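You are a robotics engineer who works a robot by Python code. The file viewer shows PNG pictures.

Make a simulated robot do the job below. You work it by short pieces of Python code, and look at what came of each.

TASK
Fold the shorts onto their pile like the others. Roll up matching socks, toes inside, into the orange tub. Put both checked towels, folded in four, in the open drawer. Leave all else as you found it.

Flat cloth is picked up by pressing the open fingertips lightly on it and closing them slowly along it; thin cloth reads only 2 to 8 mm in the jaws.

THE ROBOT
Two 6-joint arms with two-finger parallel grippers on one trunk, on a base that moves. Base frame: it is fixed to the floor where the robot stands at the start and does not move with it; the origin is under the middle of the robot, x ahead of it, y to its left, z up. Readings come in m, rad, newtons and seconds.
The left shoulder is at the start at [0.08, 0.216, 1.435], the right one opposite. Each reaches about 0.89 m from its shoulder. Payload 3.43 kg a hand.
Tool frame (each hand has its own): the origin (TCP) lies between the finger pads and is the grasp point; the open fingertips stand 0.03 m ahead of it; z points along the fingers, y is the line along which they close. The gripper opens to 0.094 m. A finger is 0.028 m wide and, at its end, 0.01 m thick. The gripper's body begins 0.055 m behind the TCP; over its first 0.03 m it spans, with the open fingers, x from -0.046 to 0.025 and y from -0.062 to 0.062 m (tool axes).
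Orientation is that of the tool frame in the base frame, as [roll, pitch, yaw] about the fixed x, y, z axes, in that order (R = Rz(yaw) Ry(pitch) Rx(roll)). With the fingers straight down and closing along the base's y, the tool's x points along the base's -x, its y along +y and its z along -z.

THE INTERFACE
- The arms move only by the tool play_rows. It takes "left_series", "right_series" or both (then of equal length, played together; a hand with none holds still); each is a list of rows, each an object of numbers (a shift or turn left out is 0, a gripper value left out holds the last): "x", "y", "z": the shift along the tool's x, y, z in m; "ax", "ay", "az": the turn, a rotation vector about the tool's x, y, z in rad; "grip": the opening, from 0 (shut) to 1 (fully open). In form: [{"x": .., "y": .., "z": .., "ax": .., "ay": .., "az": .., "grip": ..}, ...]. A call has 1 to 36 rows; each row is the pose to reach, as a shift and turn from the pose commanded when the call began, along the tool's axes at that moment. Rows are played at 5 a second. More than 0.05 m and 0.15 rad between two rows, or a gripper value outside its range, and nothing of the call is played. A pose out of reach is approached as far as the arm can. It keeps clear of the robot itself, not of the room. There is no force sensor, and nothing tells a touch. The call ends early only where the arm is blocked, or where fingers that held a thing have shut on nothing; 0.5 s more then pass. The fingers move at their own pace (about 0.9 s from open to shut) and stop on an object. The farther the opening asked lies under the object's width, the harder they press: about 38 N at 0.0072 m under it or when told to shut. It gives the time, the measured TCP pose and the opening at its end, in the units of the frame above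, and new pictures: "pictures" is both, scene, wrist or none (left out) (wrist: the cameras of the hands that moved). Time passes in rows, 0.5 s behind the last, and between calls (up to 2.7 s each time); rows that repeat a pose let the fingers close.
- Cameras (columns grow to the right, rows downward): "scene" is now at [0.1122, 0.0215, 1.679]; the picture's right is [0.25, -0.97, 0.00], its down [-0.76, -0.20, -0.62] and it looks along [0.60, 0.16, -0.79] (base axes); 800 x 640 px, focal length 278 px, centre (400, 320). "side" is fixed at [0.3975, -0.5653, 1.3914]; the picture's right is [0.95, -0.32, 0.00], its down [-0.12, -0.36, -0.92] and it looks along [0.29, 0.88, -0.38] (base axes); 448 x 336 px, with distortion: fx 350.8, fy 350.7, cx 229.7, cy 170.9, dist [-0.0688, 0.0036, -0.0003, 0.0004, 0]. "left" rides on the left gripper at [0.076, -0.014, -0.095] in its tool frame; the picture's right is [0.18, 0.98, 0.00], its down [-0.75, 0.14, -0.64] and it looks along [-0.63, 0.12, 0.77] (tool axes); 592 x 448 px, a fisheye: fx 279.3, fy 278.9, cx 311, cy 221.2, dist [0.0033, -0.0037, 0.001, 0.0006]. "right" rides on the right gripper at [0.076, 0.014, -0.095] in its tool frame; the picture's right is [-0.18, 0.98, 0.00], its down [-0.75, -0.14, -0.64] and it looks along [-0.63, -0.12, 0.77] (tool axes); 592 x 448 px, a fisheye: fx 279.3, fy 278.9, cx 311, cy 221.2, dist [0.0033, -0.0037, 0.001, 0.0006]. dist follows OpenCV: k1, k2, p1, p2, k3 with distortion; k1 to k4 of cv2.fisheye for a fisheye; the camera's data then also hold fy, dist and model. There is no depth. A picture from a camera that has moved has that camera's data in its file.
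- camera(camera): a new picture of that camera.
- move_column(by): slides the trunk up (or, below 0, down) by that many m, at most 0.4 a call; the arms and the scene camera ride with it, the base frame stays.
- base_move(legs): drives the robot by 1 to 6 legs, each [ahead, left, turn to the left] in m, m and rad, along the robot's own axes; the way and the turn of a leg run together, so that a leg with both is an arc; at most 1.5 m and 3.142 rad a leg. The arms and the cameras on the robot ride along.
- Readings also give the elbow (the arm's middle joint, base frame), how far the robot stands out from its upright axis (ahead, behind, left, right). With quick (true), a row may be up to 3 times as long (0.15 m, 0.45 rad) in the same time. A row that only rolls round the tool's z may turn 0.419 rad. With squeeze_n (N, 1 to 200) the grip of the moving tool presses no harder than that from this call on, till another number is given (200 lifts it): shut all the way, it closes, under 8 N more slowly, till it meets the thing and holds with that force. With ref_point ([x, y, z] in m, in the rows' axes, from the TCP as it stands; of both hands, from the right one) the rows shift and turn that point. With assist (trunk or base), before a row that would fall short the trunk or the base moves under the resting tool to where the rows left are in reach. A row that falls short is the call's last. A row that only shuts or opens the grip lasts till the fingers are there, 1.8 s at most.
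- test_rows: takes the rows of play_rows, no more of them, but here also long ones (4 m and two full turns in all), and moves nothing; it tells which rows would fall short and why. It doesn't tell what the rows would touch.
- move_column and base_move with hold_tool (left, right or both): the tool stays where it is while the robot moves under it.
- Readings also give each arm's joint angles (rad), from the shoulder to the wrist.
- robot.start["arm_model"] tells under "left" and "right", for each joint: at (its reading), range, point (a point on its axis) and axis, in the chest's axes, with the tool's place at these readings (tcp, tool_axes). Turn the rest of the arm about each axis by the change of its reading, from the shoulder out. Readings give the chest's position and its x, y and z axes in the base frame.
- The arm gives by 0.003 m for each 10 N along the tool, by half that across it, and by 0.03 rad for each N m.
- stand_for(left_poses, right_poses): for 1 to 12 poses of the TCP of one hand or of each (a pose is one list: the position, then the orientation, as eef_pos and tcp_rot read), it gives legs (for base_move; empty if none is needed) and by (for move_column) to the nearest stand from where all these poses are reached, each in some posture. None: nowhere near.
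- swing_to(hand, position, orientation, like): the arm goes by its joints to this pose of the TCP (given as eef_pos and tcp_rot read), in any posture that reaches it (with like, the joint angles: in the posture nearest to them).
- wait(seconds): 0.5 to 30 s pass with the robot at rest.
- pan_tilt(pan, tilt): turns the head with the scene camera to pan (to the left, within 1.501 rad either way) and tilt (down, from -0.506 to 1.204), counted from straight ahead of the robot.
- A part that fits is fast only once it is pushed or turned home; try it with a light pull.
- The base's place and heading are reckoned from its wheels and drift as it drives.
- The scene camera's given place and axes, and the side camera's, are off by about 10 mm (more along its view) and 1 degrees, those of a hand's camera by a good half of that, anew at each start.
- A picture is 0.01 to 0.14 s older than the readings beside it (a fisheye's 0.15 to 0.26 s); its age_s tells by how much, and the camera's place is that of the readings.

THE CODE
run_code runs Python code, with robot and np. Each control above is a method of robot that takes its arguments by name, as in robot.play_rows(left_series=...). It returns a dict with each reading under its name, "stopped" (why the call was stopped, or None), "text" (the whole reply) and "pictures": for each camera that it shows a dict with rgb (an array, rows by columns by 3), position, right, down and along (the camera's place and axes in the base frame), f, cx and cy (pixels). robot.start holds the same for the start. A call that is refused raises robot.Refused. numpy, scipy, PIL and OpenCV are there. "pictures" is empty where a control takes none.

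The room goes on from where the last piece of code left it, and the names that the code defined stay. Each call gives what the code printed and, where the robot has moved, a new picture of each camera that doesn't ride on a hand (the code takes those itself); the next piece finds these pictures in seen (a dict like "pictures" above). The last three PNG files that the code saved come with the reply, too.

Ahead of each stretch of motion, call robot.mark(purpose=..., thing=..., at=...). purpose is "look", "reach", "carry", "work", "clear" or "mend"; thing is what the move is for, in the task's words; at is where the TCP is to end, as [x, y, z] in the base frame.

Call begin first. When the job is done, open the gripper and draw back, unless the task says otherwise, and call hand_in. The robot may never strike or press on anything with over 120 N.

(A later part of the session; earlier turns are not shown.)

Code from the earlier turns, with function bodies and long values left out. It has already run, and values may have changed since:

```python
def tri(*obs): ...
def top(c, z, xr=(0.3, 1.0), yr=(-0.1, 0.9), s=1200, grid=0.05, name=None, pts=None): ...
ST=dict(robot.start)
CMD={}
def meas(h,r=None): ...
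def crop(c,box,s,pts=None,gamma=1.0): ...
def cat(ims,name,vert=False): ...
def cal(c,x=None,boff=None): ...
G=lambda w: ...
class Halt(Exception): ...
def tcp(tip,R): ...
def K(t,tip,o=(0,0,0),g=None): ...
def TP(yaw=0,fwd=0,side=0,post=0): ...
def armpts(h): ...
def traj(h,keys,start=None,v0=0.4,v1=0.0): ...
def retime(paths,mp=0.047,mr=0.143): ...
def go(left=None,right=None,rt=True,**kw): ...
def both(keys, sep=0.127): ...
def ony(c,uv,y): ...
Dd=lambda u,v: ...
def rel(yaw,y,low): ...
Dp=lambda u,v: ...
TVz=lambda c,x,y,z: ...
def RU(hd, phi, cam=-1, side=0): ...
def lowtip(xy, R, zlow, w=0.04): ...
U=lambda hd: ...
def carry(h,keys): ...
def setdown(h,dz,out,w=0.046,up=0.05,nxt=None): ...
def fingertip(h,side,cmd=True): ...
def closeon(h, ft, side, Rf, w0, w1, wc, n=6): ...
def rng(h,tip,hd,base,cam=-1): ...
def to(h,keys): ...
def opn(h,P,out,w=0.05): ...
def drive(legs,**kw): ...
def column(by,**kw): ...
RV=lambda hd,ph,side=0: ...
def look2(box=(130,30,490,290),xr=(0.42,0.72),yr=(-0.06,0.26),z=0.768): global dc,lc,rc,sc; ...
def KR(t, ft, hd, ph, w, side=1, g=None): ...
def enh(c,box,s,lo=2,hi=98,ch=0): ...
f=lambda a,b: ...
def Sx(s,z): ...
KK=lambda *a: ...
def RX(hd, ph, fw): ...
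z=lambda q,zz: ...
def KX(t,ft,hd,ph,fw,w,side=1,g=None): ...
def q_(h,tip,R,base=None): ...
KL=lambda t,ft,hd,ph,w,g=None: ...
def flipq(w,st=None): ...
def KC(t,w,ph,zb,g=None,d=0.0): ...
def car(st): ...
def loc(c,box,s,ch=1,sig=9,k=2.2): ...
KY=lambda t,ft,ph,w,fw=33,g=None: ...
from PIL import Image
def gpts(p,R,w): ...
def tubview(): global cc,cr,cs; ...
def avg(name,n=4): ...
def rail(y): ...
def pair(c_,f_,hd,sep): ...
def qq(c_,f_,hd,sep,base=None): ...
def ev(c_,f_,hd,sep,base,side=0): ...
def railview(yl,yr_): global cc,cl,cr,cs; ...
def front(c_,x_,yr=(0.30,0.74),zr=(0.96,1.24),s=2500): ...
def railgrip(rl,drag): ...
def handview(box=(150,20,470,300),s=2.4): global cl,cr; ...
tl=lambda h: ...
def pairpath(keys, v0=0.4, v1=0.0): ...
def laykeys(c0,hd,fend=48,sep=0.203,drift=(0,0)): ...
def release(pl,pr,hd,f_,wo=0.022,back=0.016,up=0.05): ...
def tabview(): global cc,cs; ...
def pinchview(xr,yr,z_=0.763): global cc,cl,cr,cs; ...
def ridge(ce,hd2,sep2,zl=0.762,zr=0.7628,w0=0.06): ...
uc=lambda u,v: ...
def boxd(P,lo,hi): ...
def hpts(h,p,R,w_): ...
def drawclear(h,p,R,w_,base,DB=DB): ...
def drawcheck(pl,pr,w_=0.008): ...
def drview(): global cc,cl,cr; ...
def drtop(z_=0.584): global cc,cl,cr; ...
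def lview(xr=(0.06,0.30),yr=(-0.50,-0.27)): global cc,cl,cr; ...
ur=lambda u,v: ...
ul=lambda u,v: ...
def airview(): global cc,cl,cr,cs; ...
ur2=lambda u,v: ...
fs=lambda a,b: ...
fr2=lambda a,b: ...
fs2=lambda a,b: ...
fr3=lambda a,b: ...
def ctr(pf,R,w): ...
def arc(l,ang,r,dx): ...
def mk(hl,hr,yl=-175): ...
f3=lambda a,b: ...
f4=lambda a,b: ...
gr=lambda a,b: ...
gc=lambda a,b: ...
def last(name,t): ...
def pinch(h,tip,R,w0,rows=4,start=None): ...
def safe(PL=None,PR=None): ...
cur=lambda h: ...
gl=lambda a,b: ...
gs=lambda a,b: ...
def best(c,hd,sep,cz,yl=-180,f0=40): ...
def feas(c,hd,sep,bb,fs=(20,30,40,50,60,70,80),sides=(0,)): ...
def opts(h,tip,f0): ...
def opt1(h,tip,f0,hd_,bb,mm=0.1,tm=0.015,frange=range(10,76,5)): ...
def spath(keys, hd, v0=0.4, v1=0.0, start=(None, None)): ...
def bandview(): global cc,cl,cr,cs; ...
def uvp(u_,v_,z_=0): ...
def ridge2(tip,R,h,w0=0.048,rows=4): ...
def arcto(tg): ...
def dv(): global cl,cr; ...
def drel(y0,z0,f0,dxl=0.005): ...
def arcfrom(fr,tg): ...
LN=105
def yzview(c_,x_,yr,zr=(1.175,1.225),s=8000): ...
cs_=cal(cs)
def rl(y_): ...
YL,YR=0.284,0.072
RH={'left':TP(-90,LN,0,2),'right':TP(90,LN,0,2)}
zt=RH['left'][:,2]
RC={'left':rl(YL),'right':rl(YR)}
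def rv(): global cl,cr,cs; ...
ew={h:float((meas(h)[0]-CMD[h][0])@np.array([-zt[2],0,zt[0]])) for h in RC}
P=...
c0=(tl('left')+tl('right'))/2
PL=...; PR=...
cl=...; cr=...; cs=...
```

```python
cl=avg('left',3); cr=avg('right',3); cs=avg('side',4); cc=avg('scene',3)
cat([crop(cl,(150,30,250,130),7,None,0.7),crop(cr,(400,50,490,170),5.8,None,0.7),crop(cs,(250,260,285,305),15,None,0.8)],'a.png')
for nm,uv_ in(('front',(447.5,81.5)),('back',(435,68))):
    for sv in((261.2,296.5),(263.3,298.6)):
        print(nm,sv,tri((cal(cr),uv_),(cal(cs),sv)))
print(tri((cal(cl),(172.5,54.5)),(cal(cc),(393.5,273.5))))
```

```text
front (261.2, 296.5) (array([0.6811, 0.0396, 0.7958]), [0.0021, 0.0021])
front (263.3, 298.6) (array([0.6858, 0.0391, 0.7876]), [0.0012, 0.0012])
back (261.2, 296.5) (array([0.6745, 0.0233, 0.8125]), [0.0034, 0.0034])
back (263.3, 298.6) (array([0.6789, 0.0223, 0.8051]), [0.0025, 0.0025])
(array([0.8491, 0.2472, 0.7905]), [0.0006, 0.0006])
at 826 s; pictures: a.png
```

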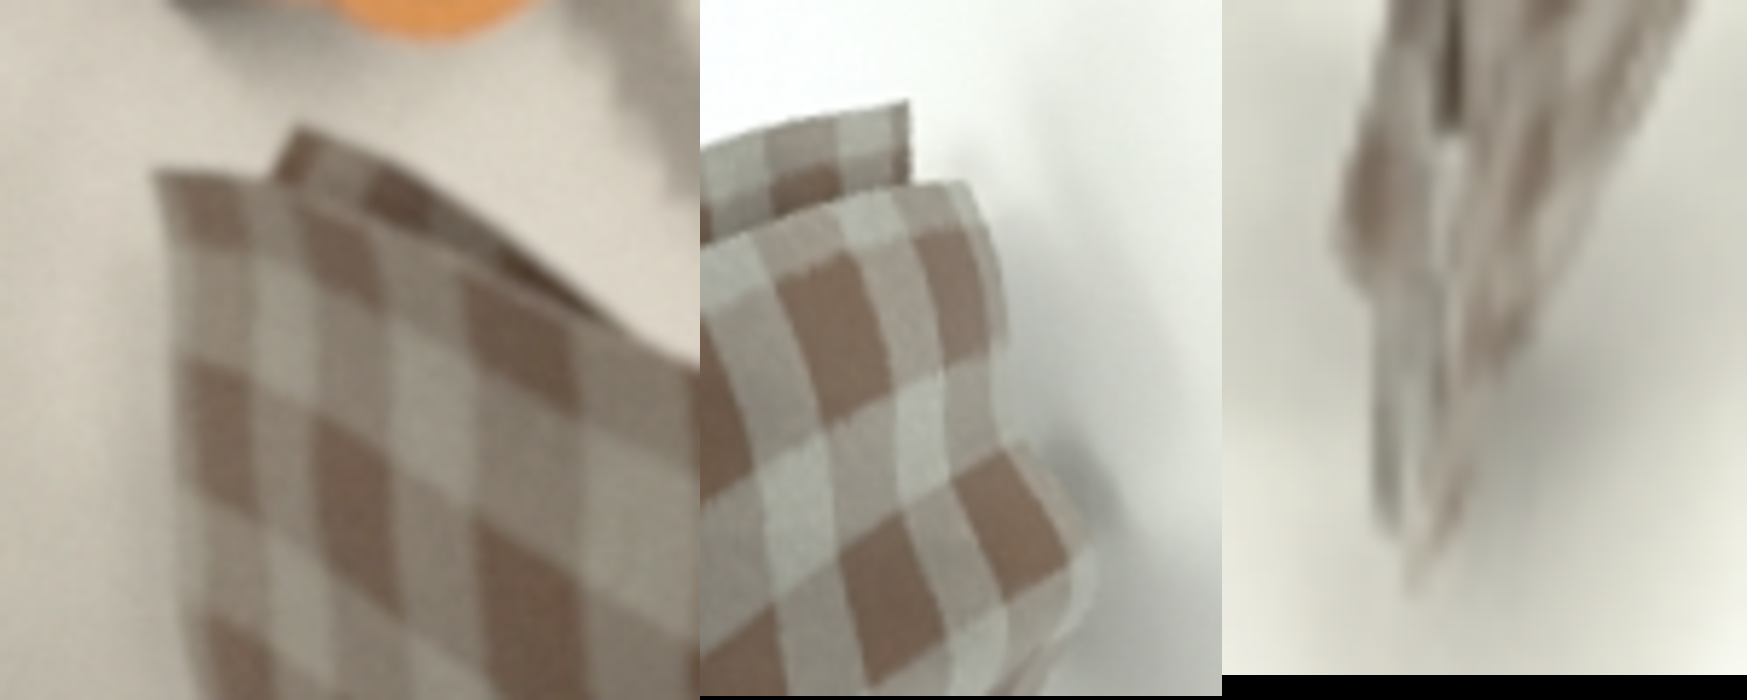

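```python
hd=-40; uu=np.array([np.cos(np.radians(hd)),np.sin(np.radians(hd)),0]); vv=np.array([-uu[1],uu[0],0]); P0=np.array([0.752,0.135,0]); SEP=0.22
robot.mark(purpose='work',thing='brown checked towel',at=[0.565,0.29,0.80])
PL,PR=pairpath([(3,cs_(0.006,0.970),46,hd,SEP,0.0),(6,cs_(0.048,0.934),46,hd,SEP,0.0),(11,cs_(0.120,0.866),44,hd,SEP,0.0)],v1=0.3)
if safe(PL,PR)>0.012:
    go(PL,PR)
    cl=avg('left',2); cr=avg('right',2); cs=avg('side',2); cc=avg('scene',2)
    cat([crop(cl,(100,0,560,330),1.75,None,0.7),crop(cr,(60,0,520,330),1.75,None,0.7)],'a.png')
    top(cal(cc),0.762,(0.55,0.9),(0.0,0.38),s=2000,name='t.png',grid=0.05)
    cat([crop(cs,(190,200,300,320),6,None,0.8),Image.open('t.png').copy()],'b.png')
```

```text
Traceback (most recent call last):
  File "code311", line 3, in <module>
    PL,PR=pairpath([(3,cs_(0.006,0.970),46,hd,SEP,0.0),(6,cs_(0.048,0.934),46,hd,SEP,0.0),(11,cs_(0.120,0.866),44,hd,SEP,0.0)],v1=0.3)
                       ~~~^^^^^^^^^^^^^
TypeError: 'dict' object is not callable
at 826 s; pictures: none, as the robot has not moved
```

```python
def SZ(s_,z_): return P0-s_*uu+[0,0,z_]
PL,PR=pairpath([(3,SZ(0.006,0.970),46,hd,SEP,0.0),(6,SZ(0.048,0.934),46,hd,SEP,0.0),(11,SZ(0.120,0.866),44,hd,SEP,0.0)],v1=0.3)
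def layview():
    global cl,cr,cs,cc
    cl=avg('left',2); cr=avg('right',2); cs=avg('side',2); cc=avg('scene',2)
    cat([crop(cl,(100,0,580,330),1.7,None,0.7),crop(cr,(30,0,510,330),1.7,None,0.7)],'a.png')
    top(cal(cc),0.762,(0.45,0.9),(0.0,0.42),s=1700,name='t.png',grid=0.05)
    cat([crop(cs,(160,200,300,320),6,None,0.8),Image.open('t.png').copy()],'b.png')
if safe(PL,PR)>0.012:
    go(PL,PR); layview()
```

```text
clear [0.087 0.087 0.086 0.085 0.083 0.081 0.078 0.075 0.073 0.07  0.069] 0.069
rows 11 {'left': (0.0239, 0.01), 'right': (0.0239, 0.01)} arms/torso/joint margin/short [0.069 0.02  0.233 0.   ]
every row is in reach
t 828.9 stopped None base [0.1037, 0.2104, 0.021] chest z 1.3205
  left [0.7144 0.3099 0.8878] err mm [-0.4  0.1  0.2] rot err [-0.001  0.002  0.   ] w 0.0027 q [-0.086, 0.208, 0.0, 1.674, 0.45, -1.257, -2.206]
  right [0.573  0.1412 0.8882] err mm [-0.4 -0.1  0.6] rot err [-0.001  0.002 -0.002] w 0.0025 q [-0.691, 0.035, 0.0, 1.892, -0.766, -1.724, -0.36]
wall 11.9
at 829 s; pictures: scene, side, a.png, t.png, b.png
```

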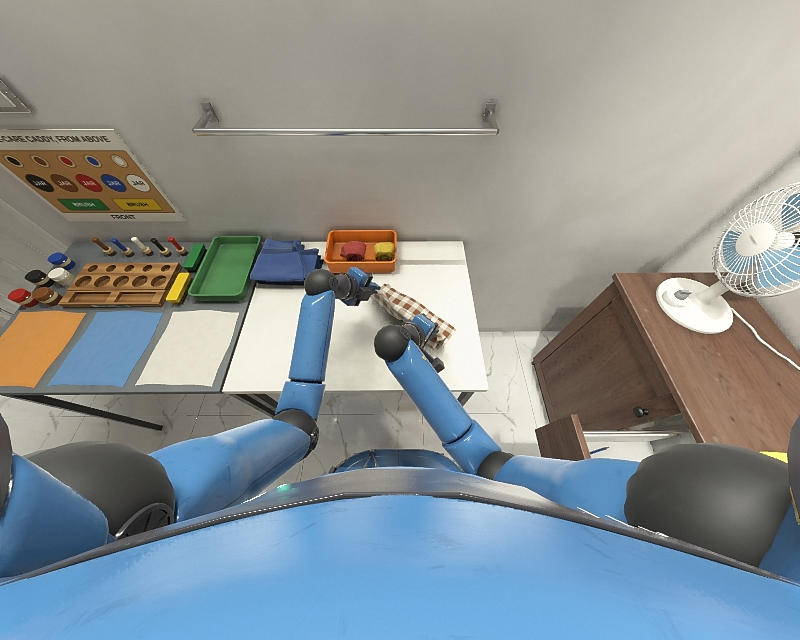

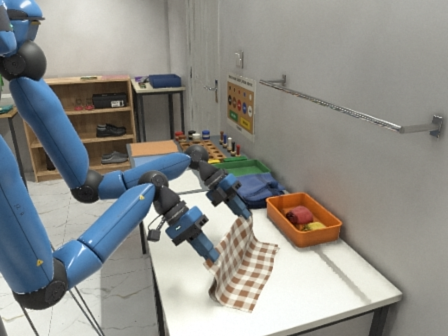

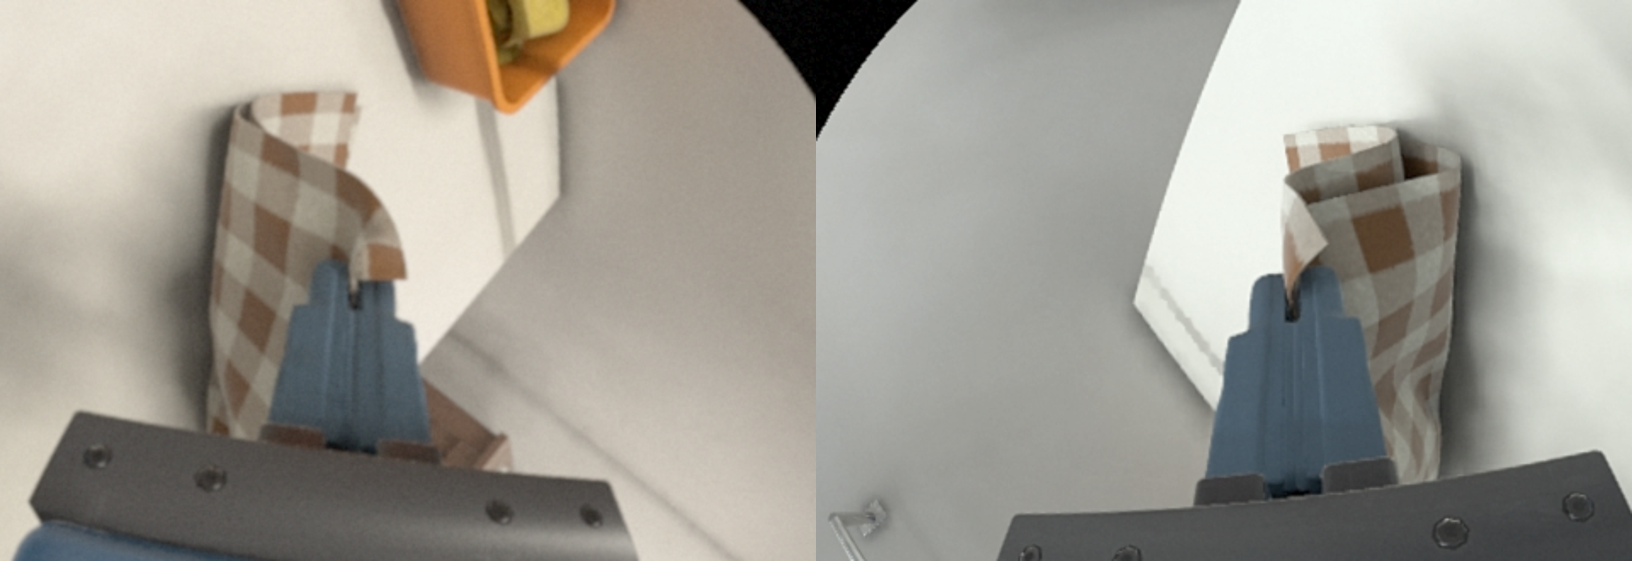

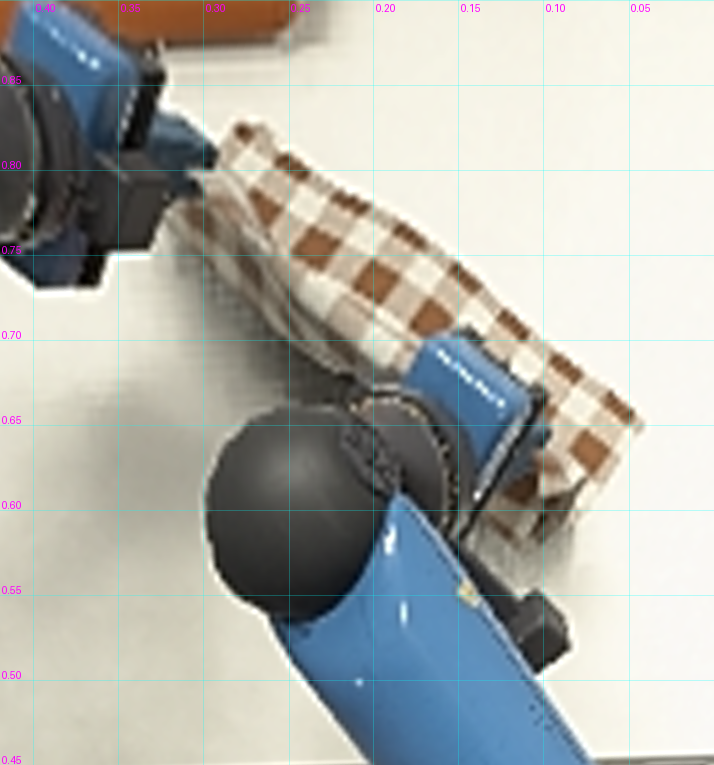

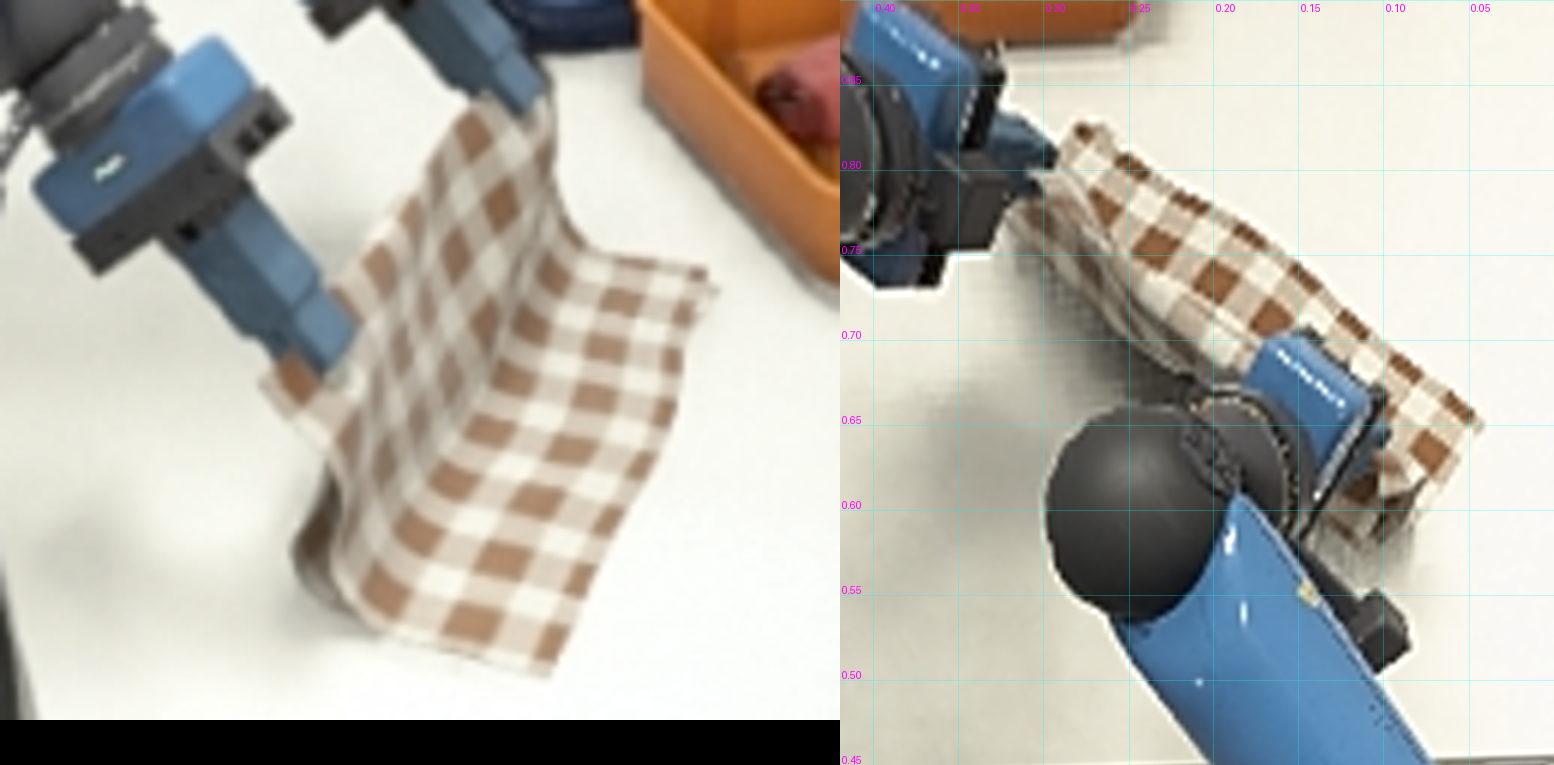

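```python
cr=avg('right',4); cs=avg('side',6); cl=avg('left',3)
cat([crop(cr,(290,55,430,200),6.5,None,0.6),crop(cs,(200,270,265,318),11,None,0.7)],'a.png')
crop(cl,(220,40,330,130),8,None,0.7).save('b.png')
```

```text
at 829 s; pictures: a.png, b.png
```

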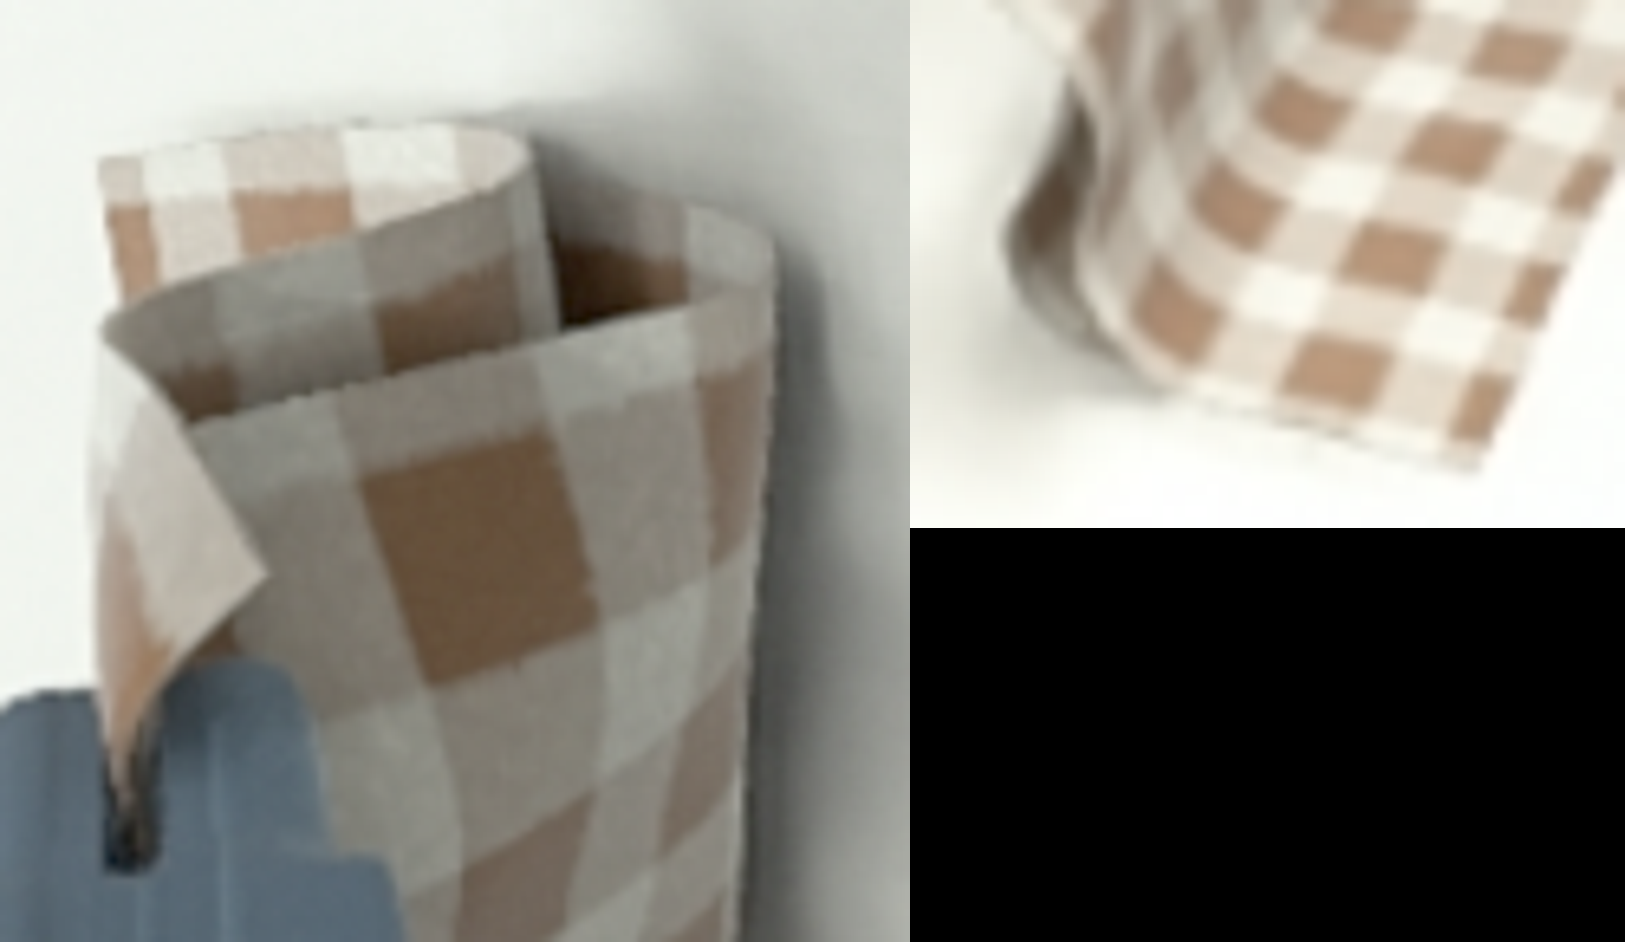

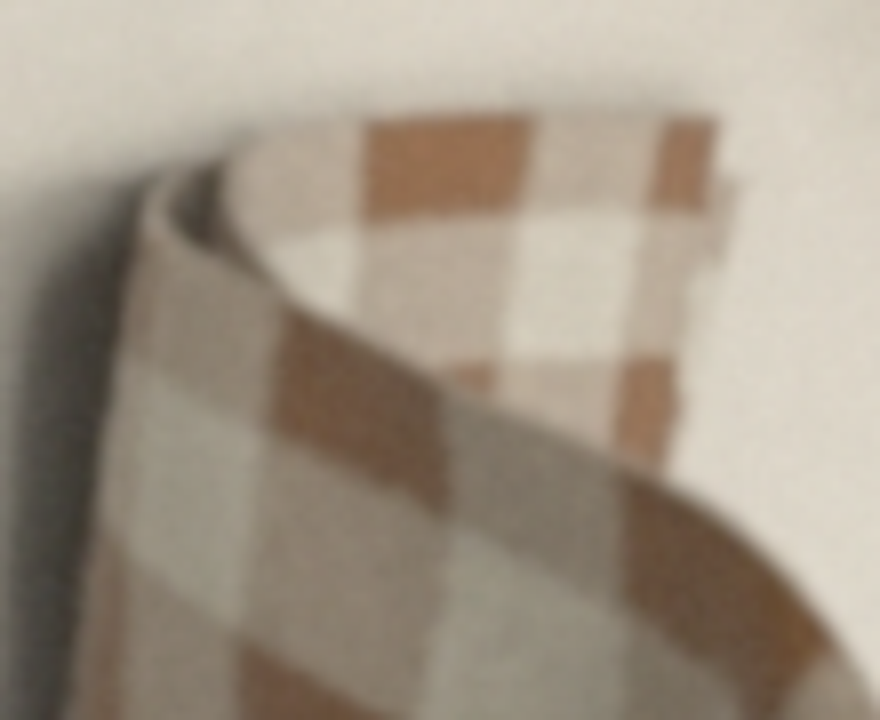

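```python
PL,PR=pairpath([(5,SZ(0.183,0.802),35,hd,SEP,0.0),(9,SZ(0.218,0.7715),33,hd,SEP,0.0)])
a_,b_=release(PL,PR,hd,33,up=0.04)
if safe(PL+a_,PR+b_)>0.012:
    go(PL,PR); robot.mark(purpose='clear',thing='brown checked towel',at=[0.56,0.295,0.84]); go(a_,b_)
    pinchview((0.44,0.88),(0.0,0.44)); Image.open('a.png').save('c.png')
```

```text
clear [0.068 0.067 0.065 0.063 0.061 0.059 0.057 0.054 0.054 0.054 0.055 0.056
 0.054 0.052 0.051 0.052 0.052 0.053] 0.053
rows 9 {'left': (0.02, 0.039), 'right': (0.02, 0.039)} arms/torso/joint margin/short [0.054 0.009 0.279 0.   ]
every row is in reach
t 831.2 stopped None base [0.1037, 0.2104, 0.021] chest z 1.3205
  left [0.6425 0.3702 0.7973] err mm [-0.7  0.3  0.6] rot err [ 0.003 -0.002  0.   ] w 0.0027 q [0.012, 0.051, 0.0, 1.663, 0.389, -1.286, -2.335]
  right [0.5011 0.2018 0.7977] err mm [-0.7  0.4  1. ] rot err [ 0.003 -0.001 -0.003] w 0.0025 q [-0.867, -0.002, 0.0, 1.726, -0.579, -1.709, -0.063]
wall 14.1
rows 9 {'left': (0.0145, 0.0), 'right': (0.0145, 0.0)} arms/torso/joint margin/short [0.051 0.007 0.175 0.   ]
every row is in reach
t 833.5 stopped None base [0.1037, 0.2104, 0.021] chest z 1.3205
  left [0.6364 0.3757 0.8424] err mm [-0.6  0.6  0.6] rot err [ 0.003 -0.002  0.   ] w 0.0217 q [0.028, 0.047, 0.0, 1.81, 0.382, -1.424, -2.295]
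  right [0.4948 0.2066 0.8428] err mm [-0.8  0.1  1. ] rot err [ 0.002 -0.    -0.003] w 0.0215 q [-0.888, 0.01, 0.0, 1.854, -0.597, -1.838, -0.124]
wall 7.6
at 834 s; pictures: scene, side, t.png, b.png, c.png
```

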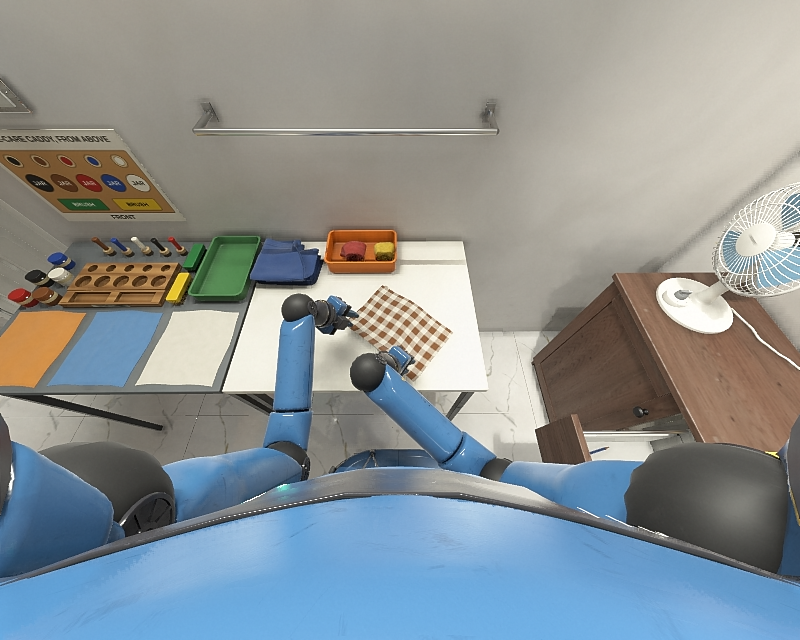

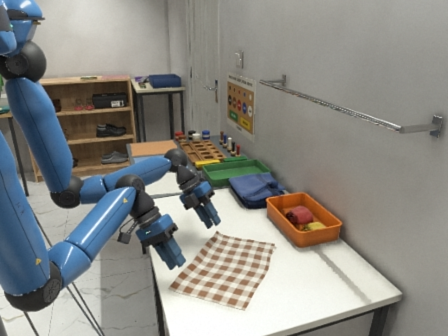

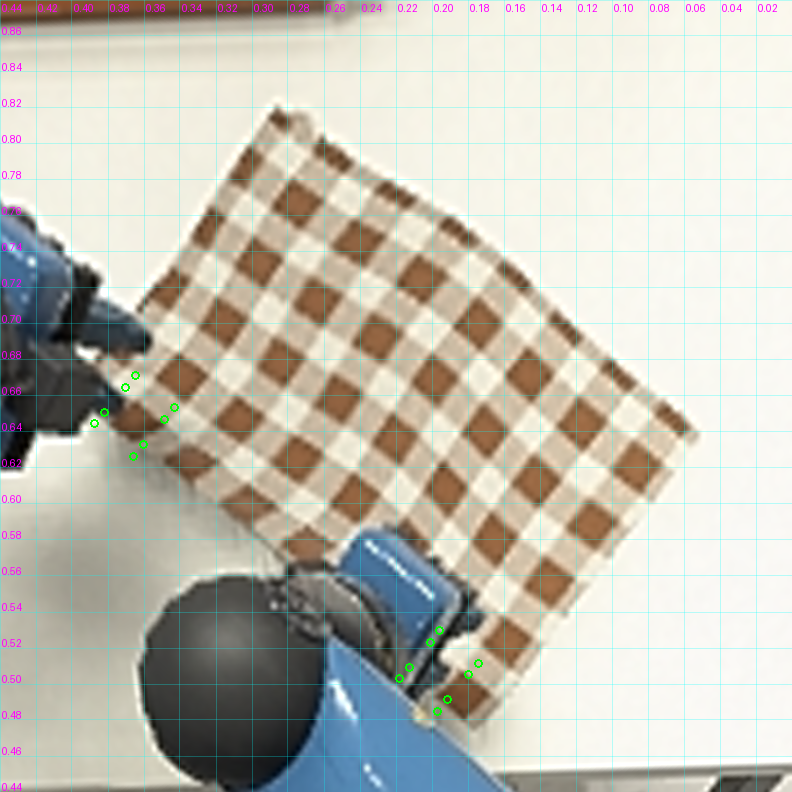

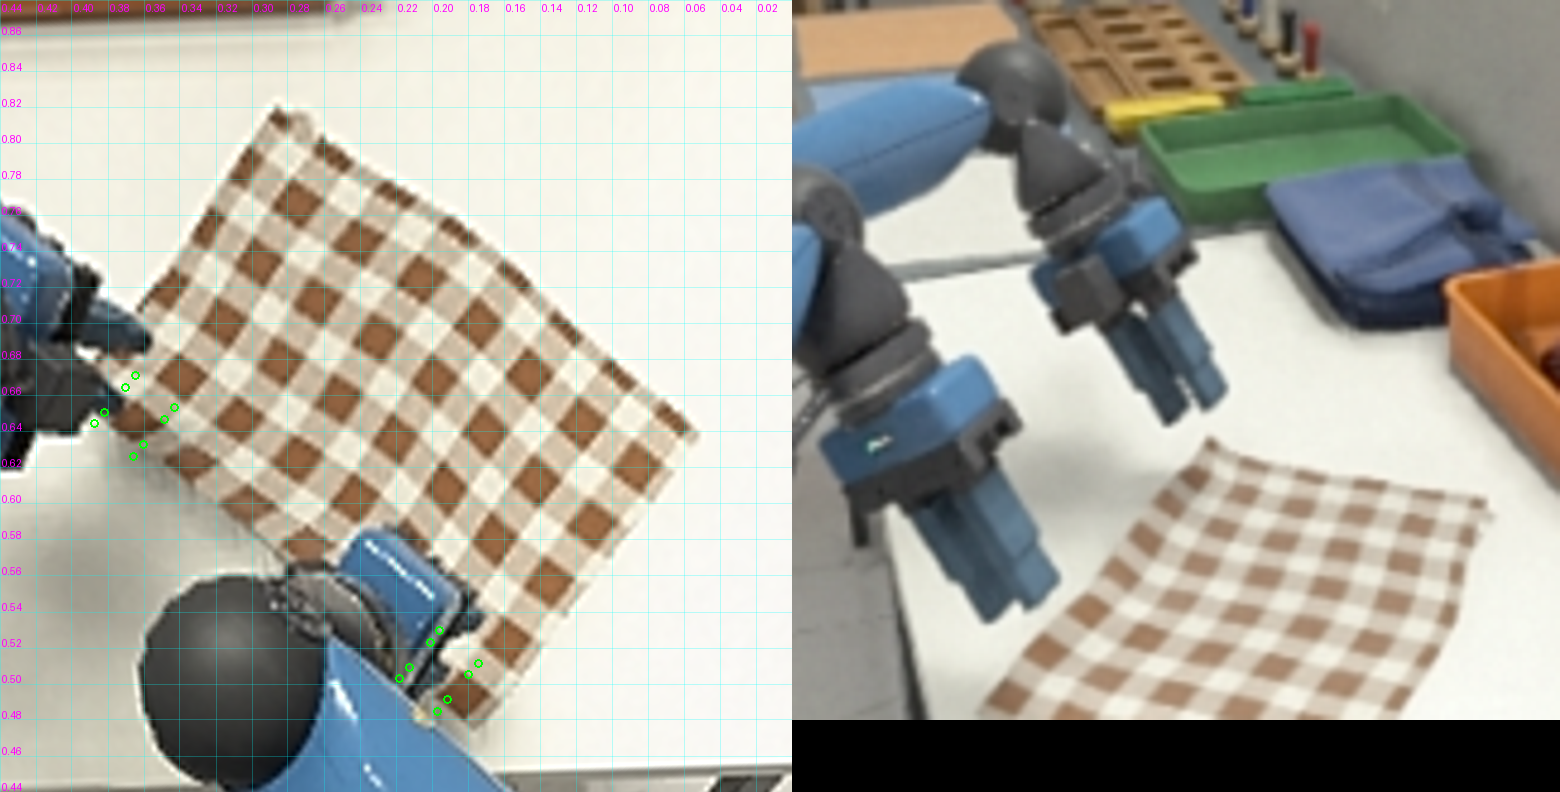

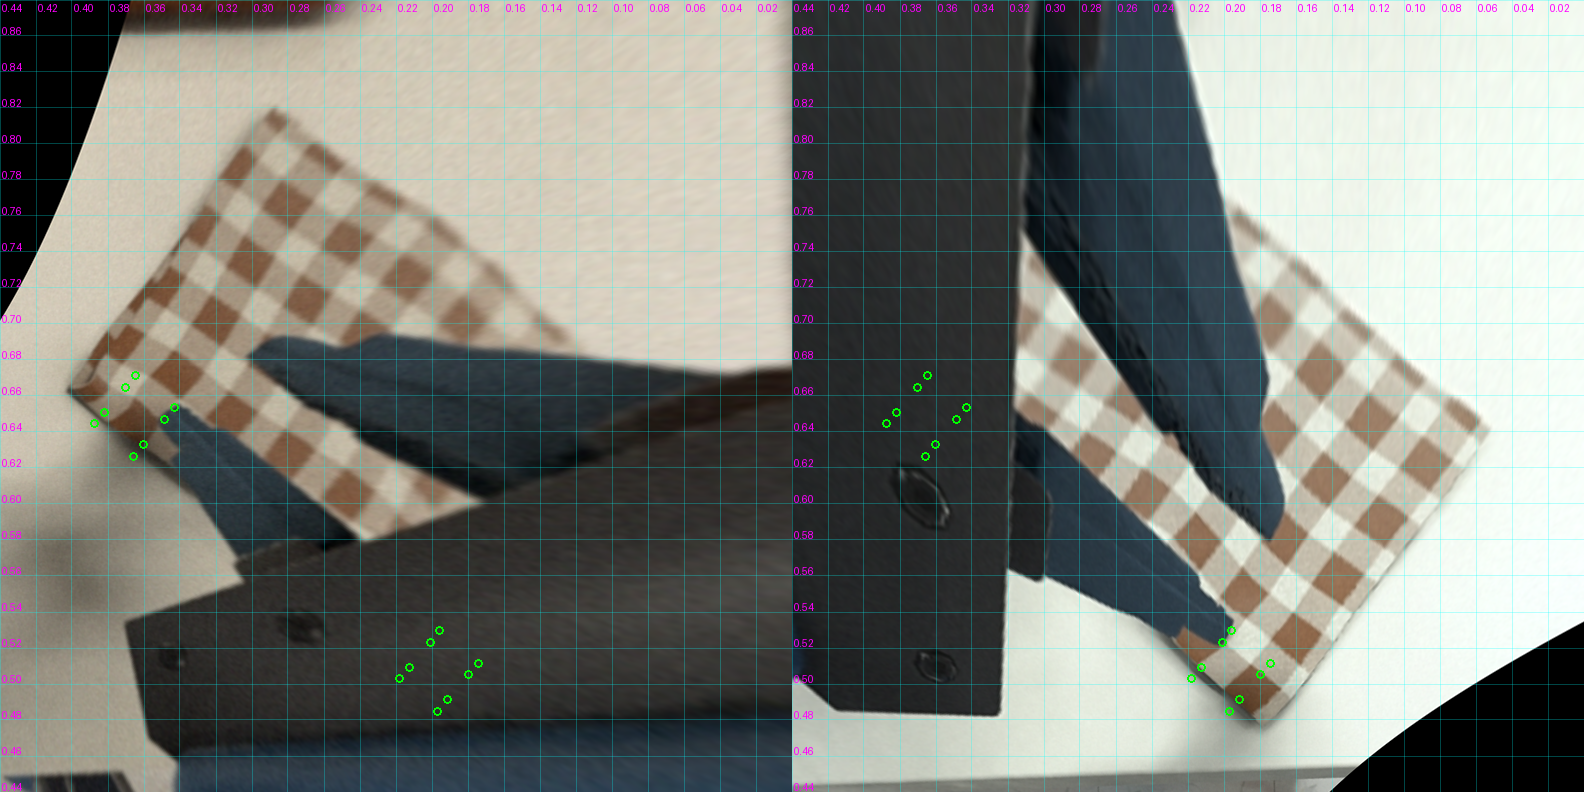

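```python
H2=52.3; RL=TP(-90,0,-3.5,H2); RR=TP(90,0,3.5,H2)
pl0=np.array([0.590,0.2625,0]); pr0=np.array([0.701,0.1765,0])
robot.mark(purpose='reach',thing='brown checked towel',at=[0.645,0.22,0.827])
PL=traj('left',[K(6,(0.632,0.335,0.815),TP(-90,18,-2,2),G(0.036)),K(14,pl0+[0,0,0.797],RL,G(0.048))])
PR=traj('right',[K(6,(0.61,0.165,0.815),TP(90,18,2,2),G(0.036)),K(14,pr0+[0,0,0.797],RR,G(0.048))])
if safe(PL,PR)>0.012:
    go(PL,PR); pinchview((0.46,0.86),(0.02,0.44)); Image.open('a.png').save('c.png')
```

```text
clear [0.062 0.072 0.08  0.084 0.083 0.077 0.069 0.06  0.053 0.048 0.042 0.036
 0.032 0.03 ] 0.03
rows 15 {'left': (0.012, 0.135), 'right': (0.0202, 0.137)} arms/torso/joint margin/short [0.03  0.011 0.198 0.   ]
every row is in reach
t 837.1 stopped None base [0.1037, 0.2104, 0.021] chest z 1.3205
  left [0.588  0.2635 0.8276] err mm [-0.6 -0.1  0.7] rot err [ 0.003 -0.002 -0.   ] w 0.048 q [-0.403, 0.209, 0.0, 1.662, 0.014, -1.812, -0.278]
  right [0.7017 0.1758 0.8279] err mm [-0.7  0.4  1. ] rot err [ 0.001  0.001 -0.002] w 0.0485 q [-0.295, 0.572, 0.0, 1.105, 0.052, -1.712, -2.155]
wall 3.2
at 837 s; pictures: scene, side, t.png, b.png, c.png
```

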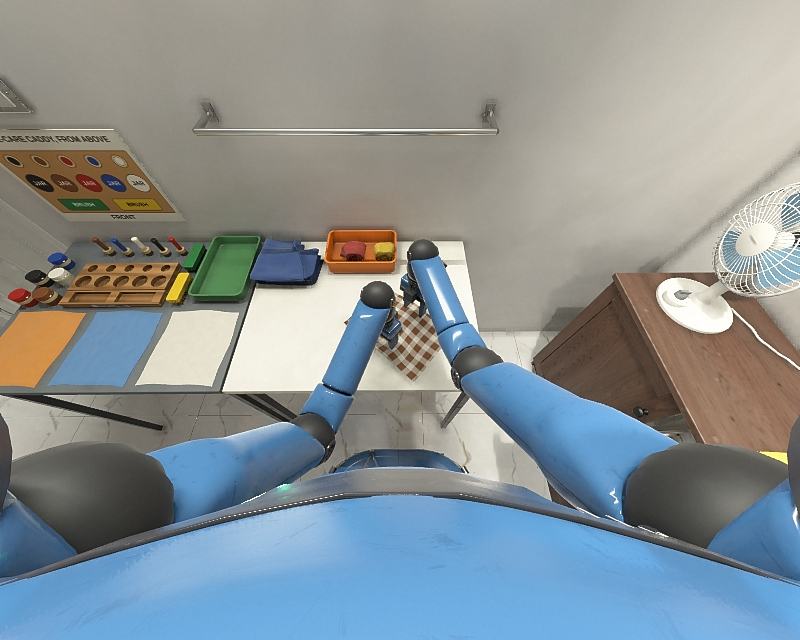

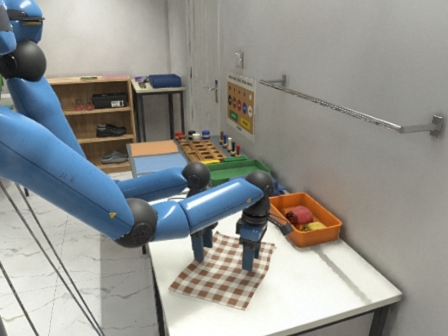

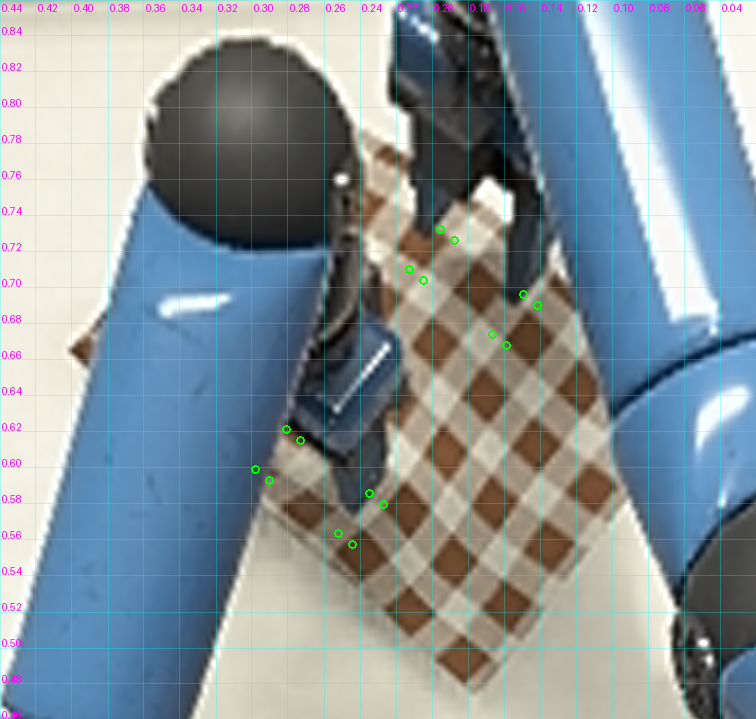

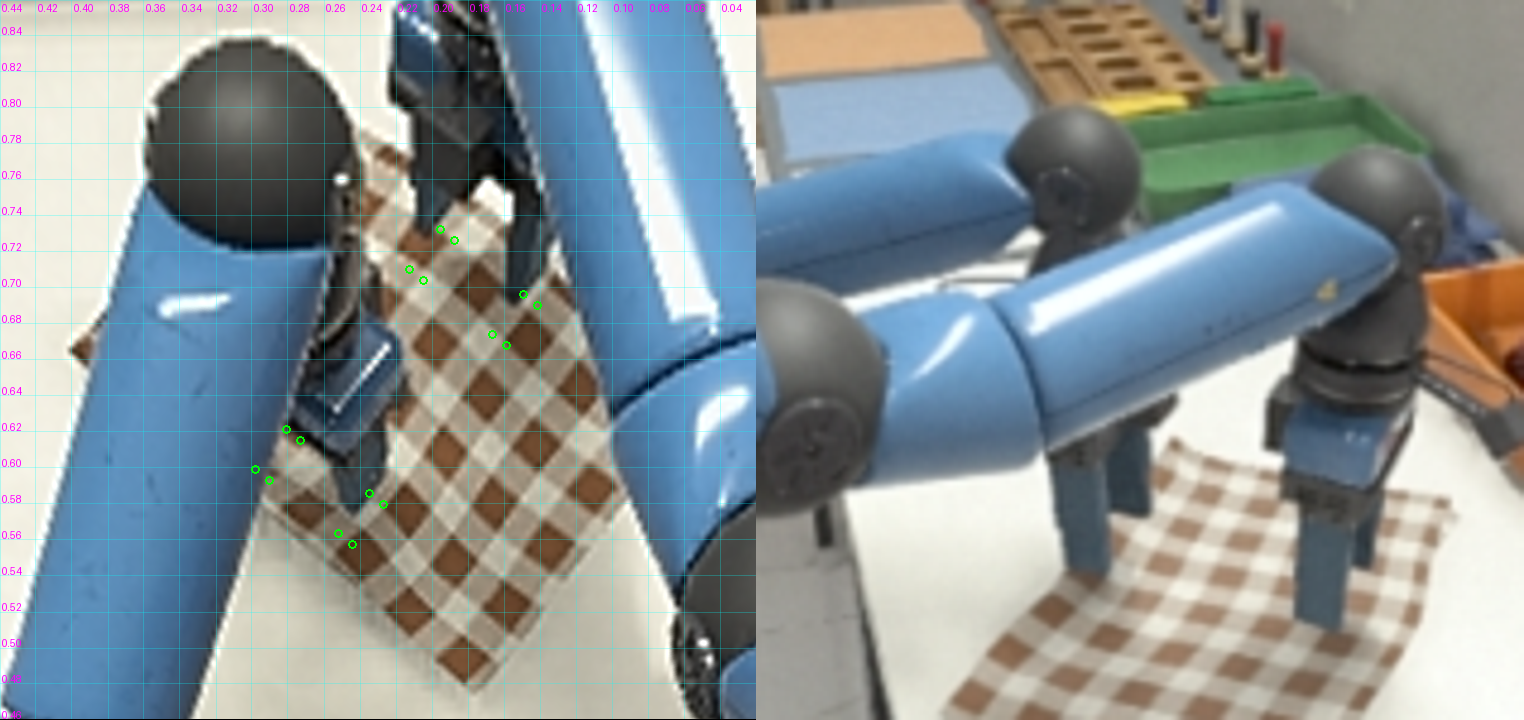

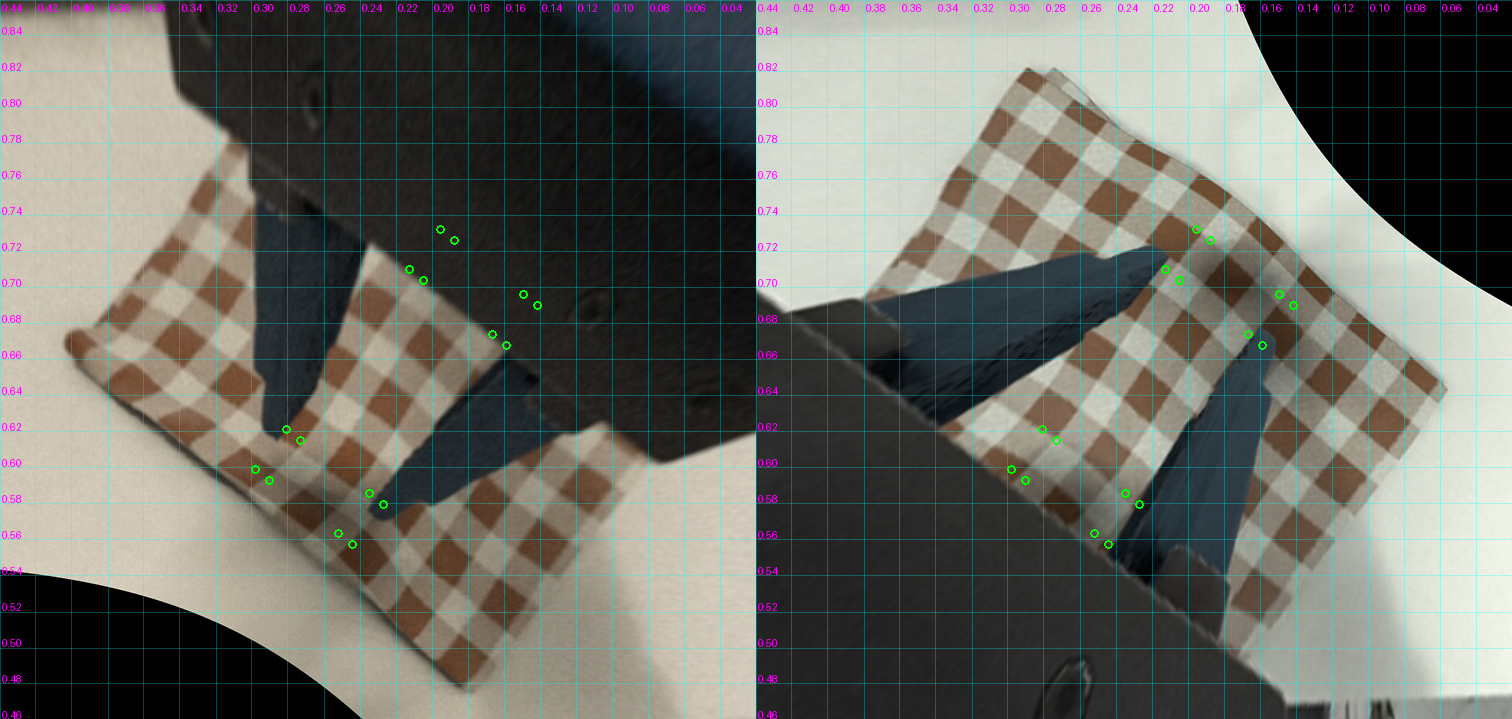

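```python
pl1=pl0+[0.0008,-0.0006,0.7600]; pr1=pr0+[0.002,0.0024,0.7606]
robot.mark(purpose='work',thing='brown checked towel',at=[0.646,0.22,0.791])
PL=ridge2(pl1,RL,'left',0.048,rows=4); PR=ridge2(pr1,RR,'right',0.048,rows=4)
if safe(PL,PR)>0.012:
    go(PL,PR,squeeze_n=200); handview((100,20,520,330),1.9)
    crop(avg('side',2),(160,215,290,320),8,None,0.8).save('b.png')
```

```text
clear [0.03  0.029 0.029 0.029 0.029 0.029 0.029 0.029 0.029 0.029 0.029 0.029
 0.029] 0.029
rows 13 {'left': (0.0125, 0.0), 'right': (0.0123, 0.0)} arms/torso/joint margin/short [0.029 0.058 0.222 0.   ]
every row is in reach
t 846.9 stopped None base [0.1037, 0.2104, 0.021] chest z 1.3205
  left [0.5891 0.263  0.7924] err mm [-0.3 -0.   2.5] rot err [-0.    -0.006 -0.003] w 0.0095 q [-0.401, 0.199, 0.0, 1.562, 0.016, -1.698, -0.284]
  right [0.7033 0.178  0.7931] err mm [-1.1  0.2  2.6] rot err [-0.003  0.002 -0.003] w 0.0055 q [-0.298, 0.595, 0.0, 0.955, 0.049, -1.588, -2.157]
wall 58.7
at 847 s; pictures: scene, side, a.png, b.png
```

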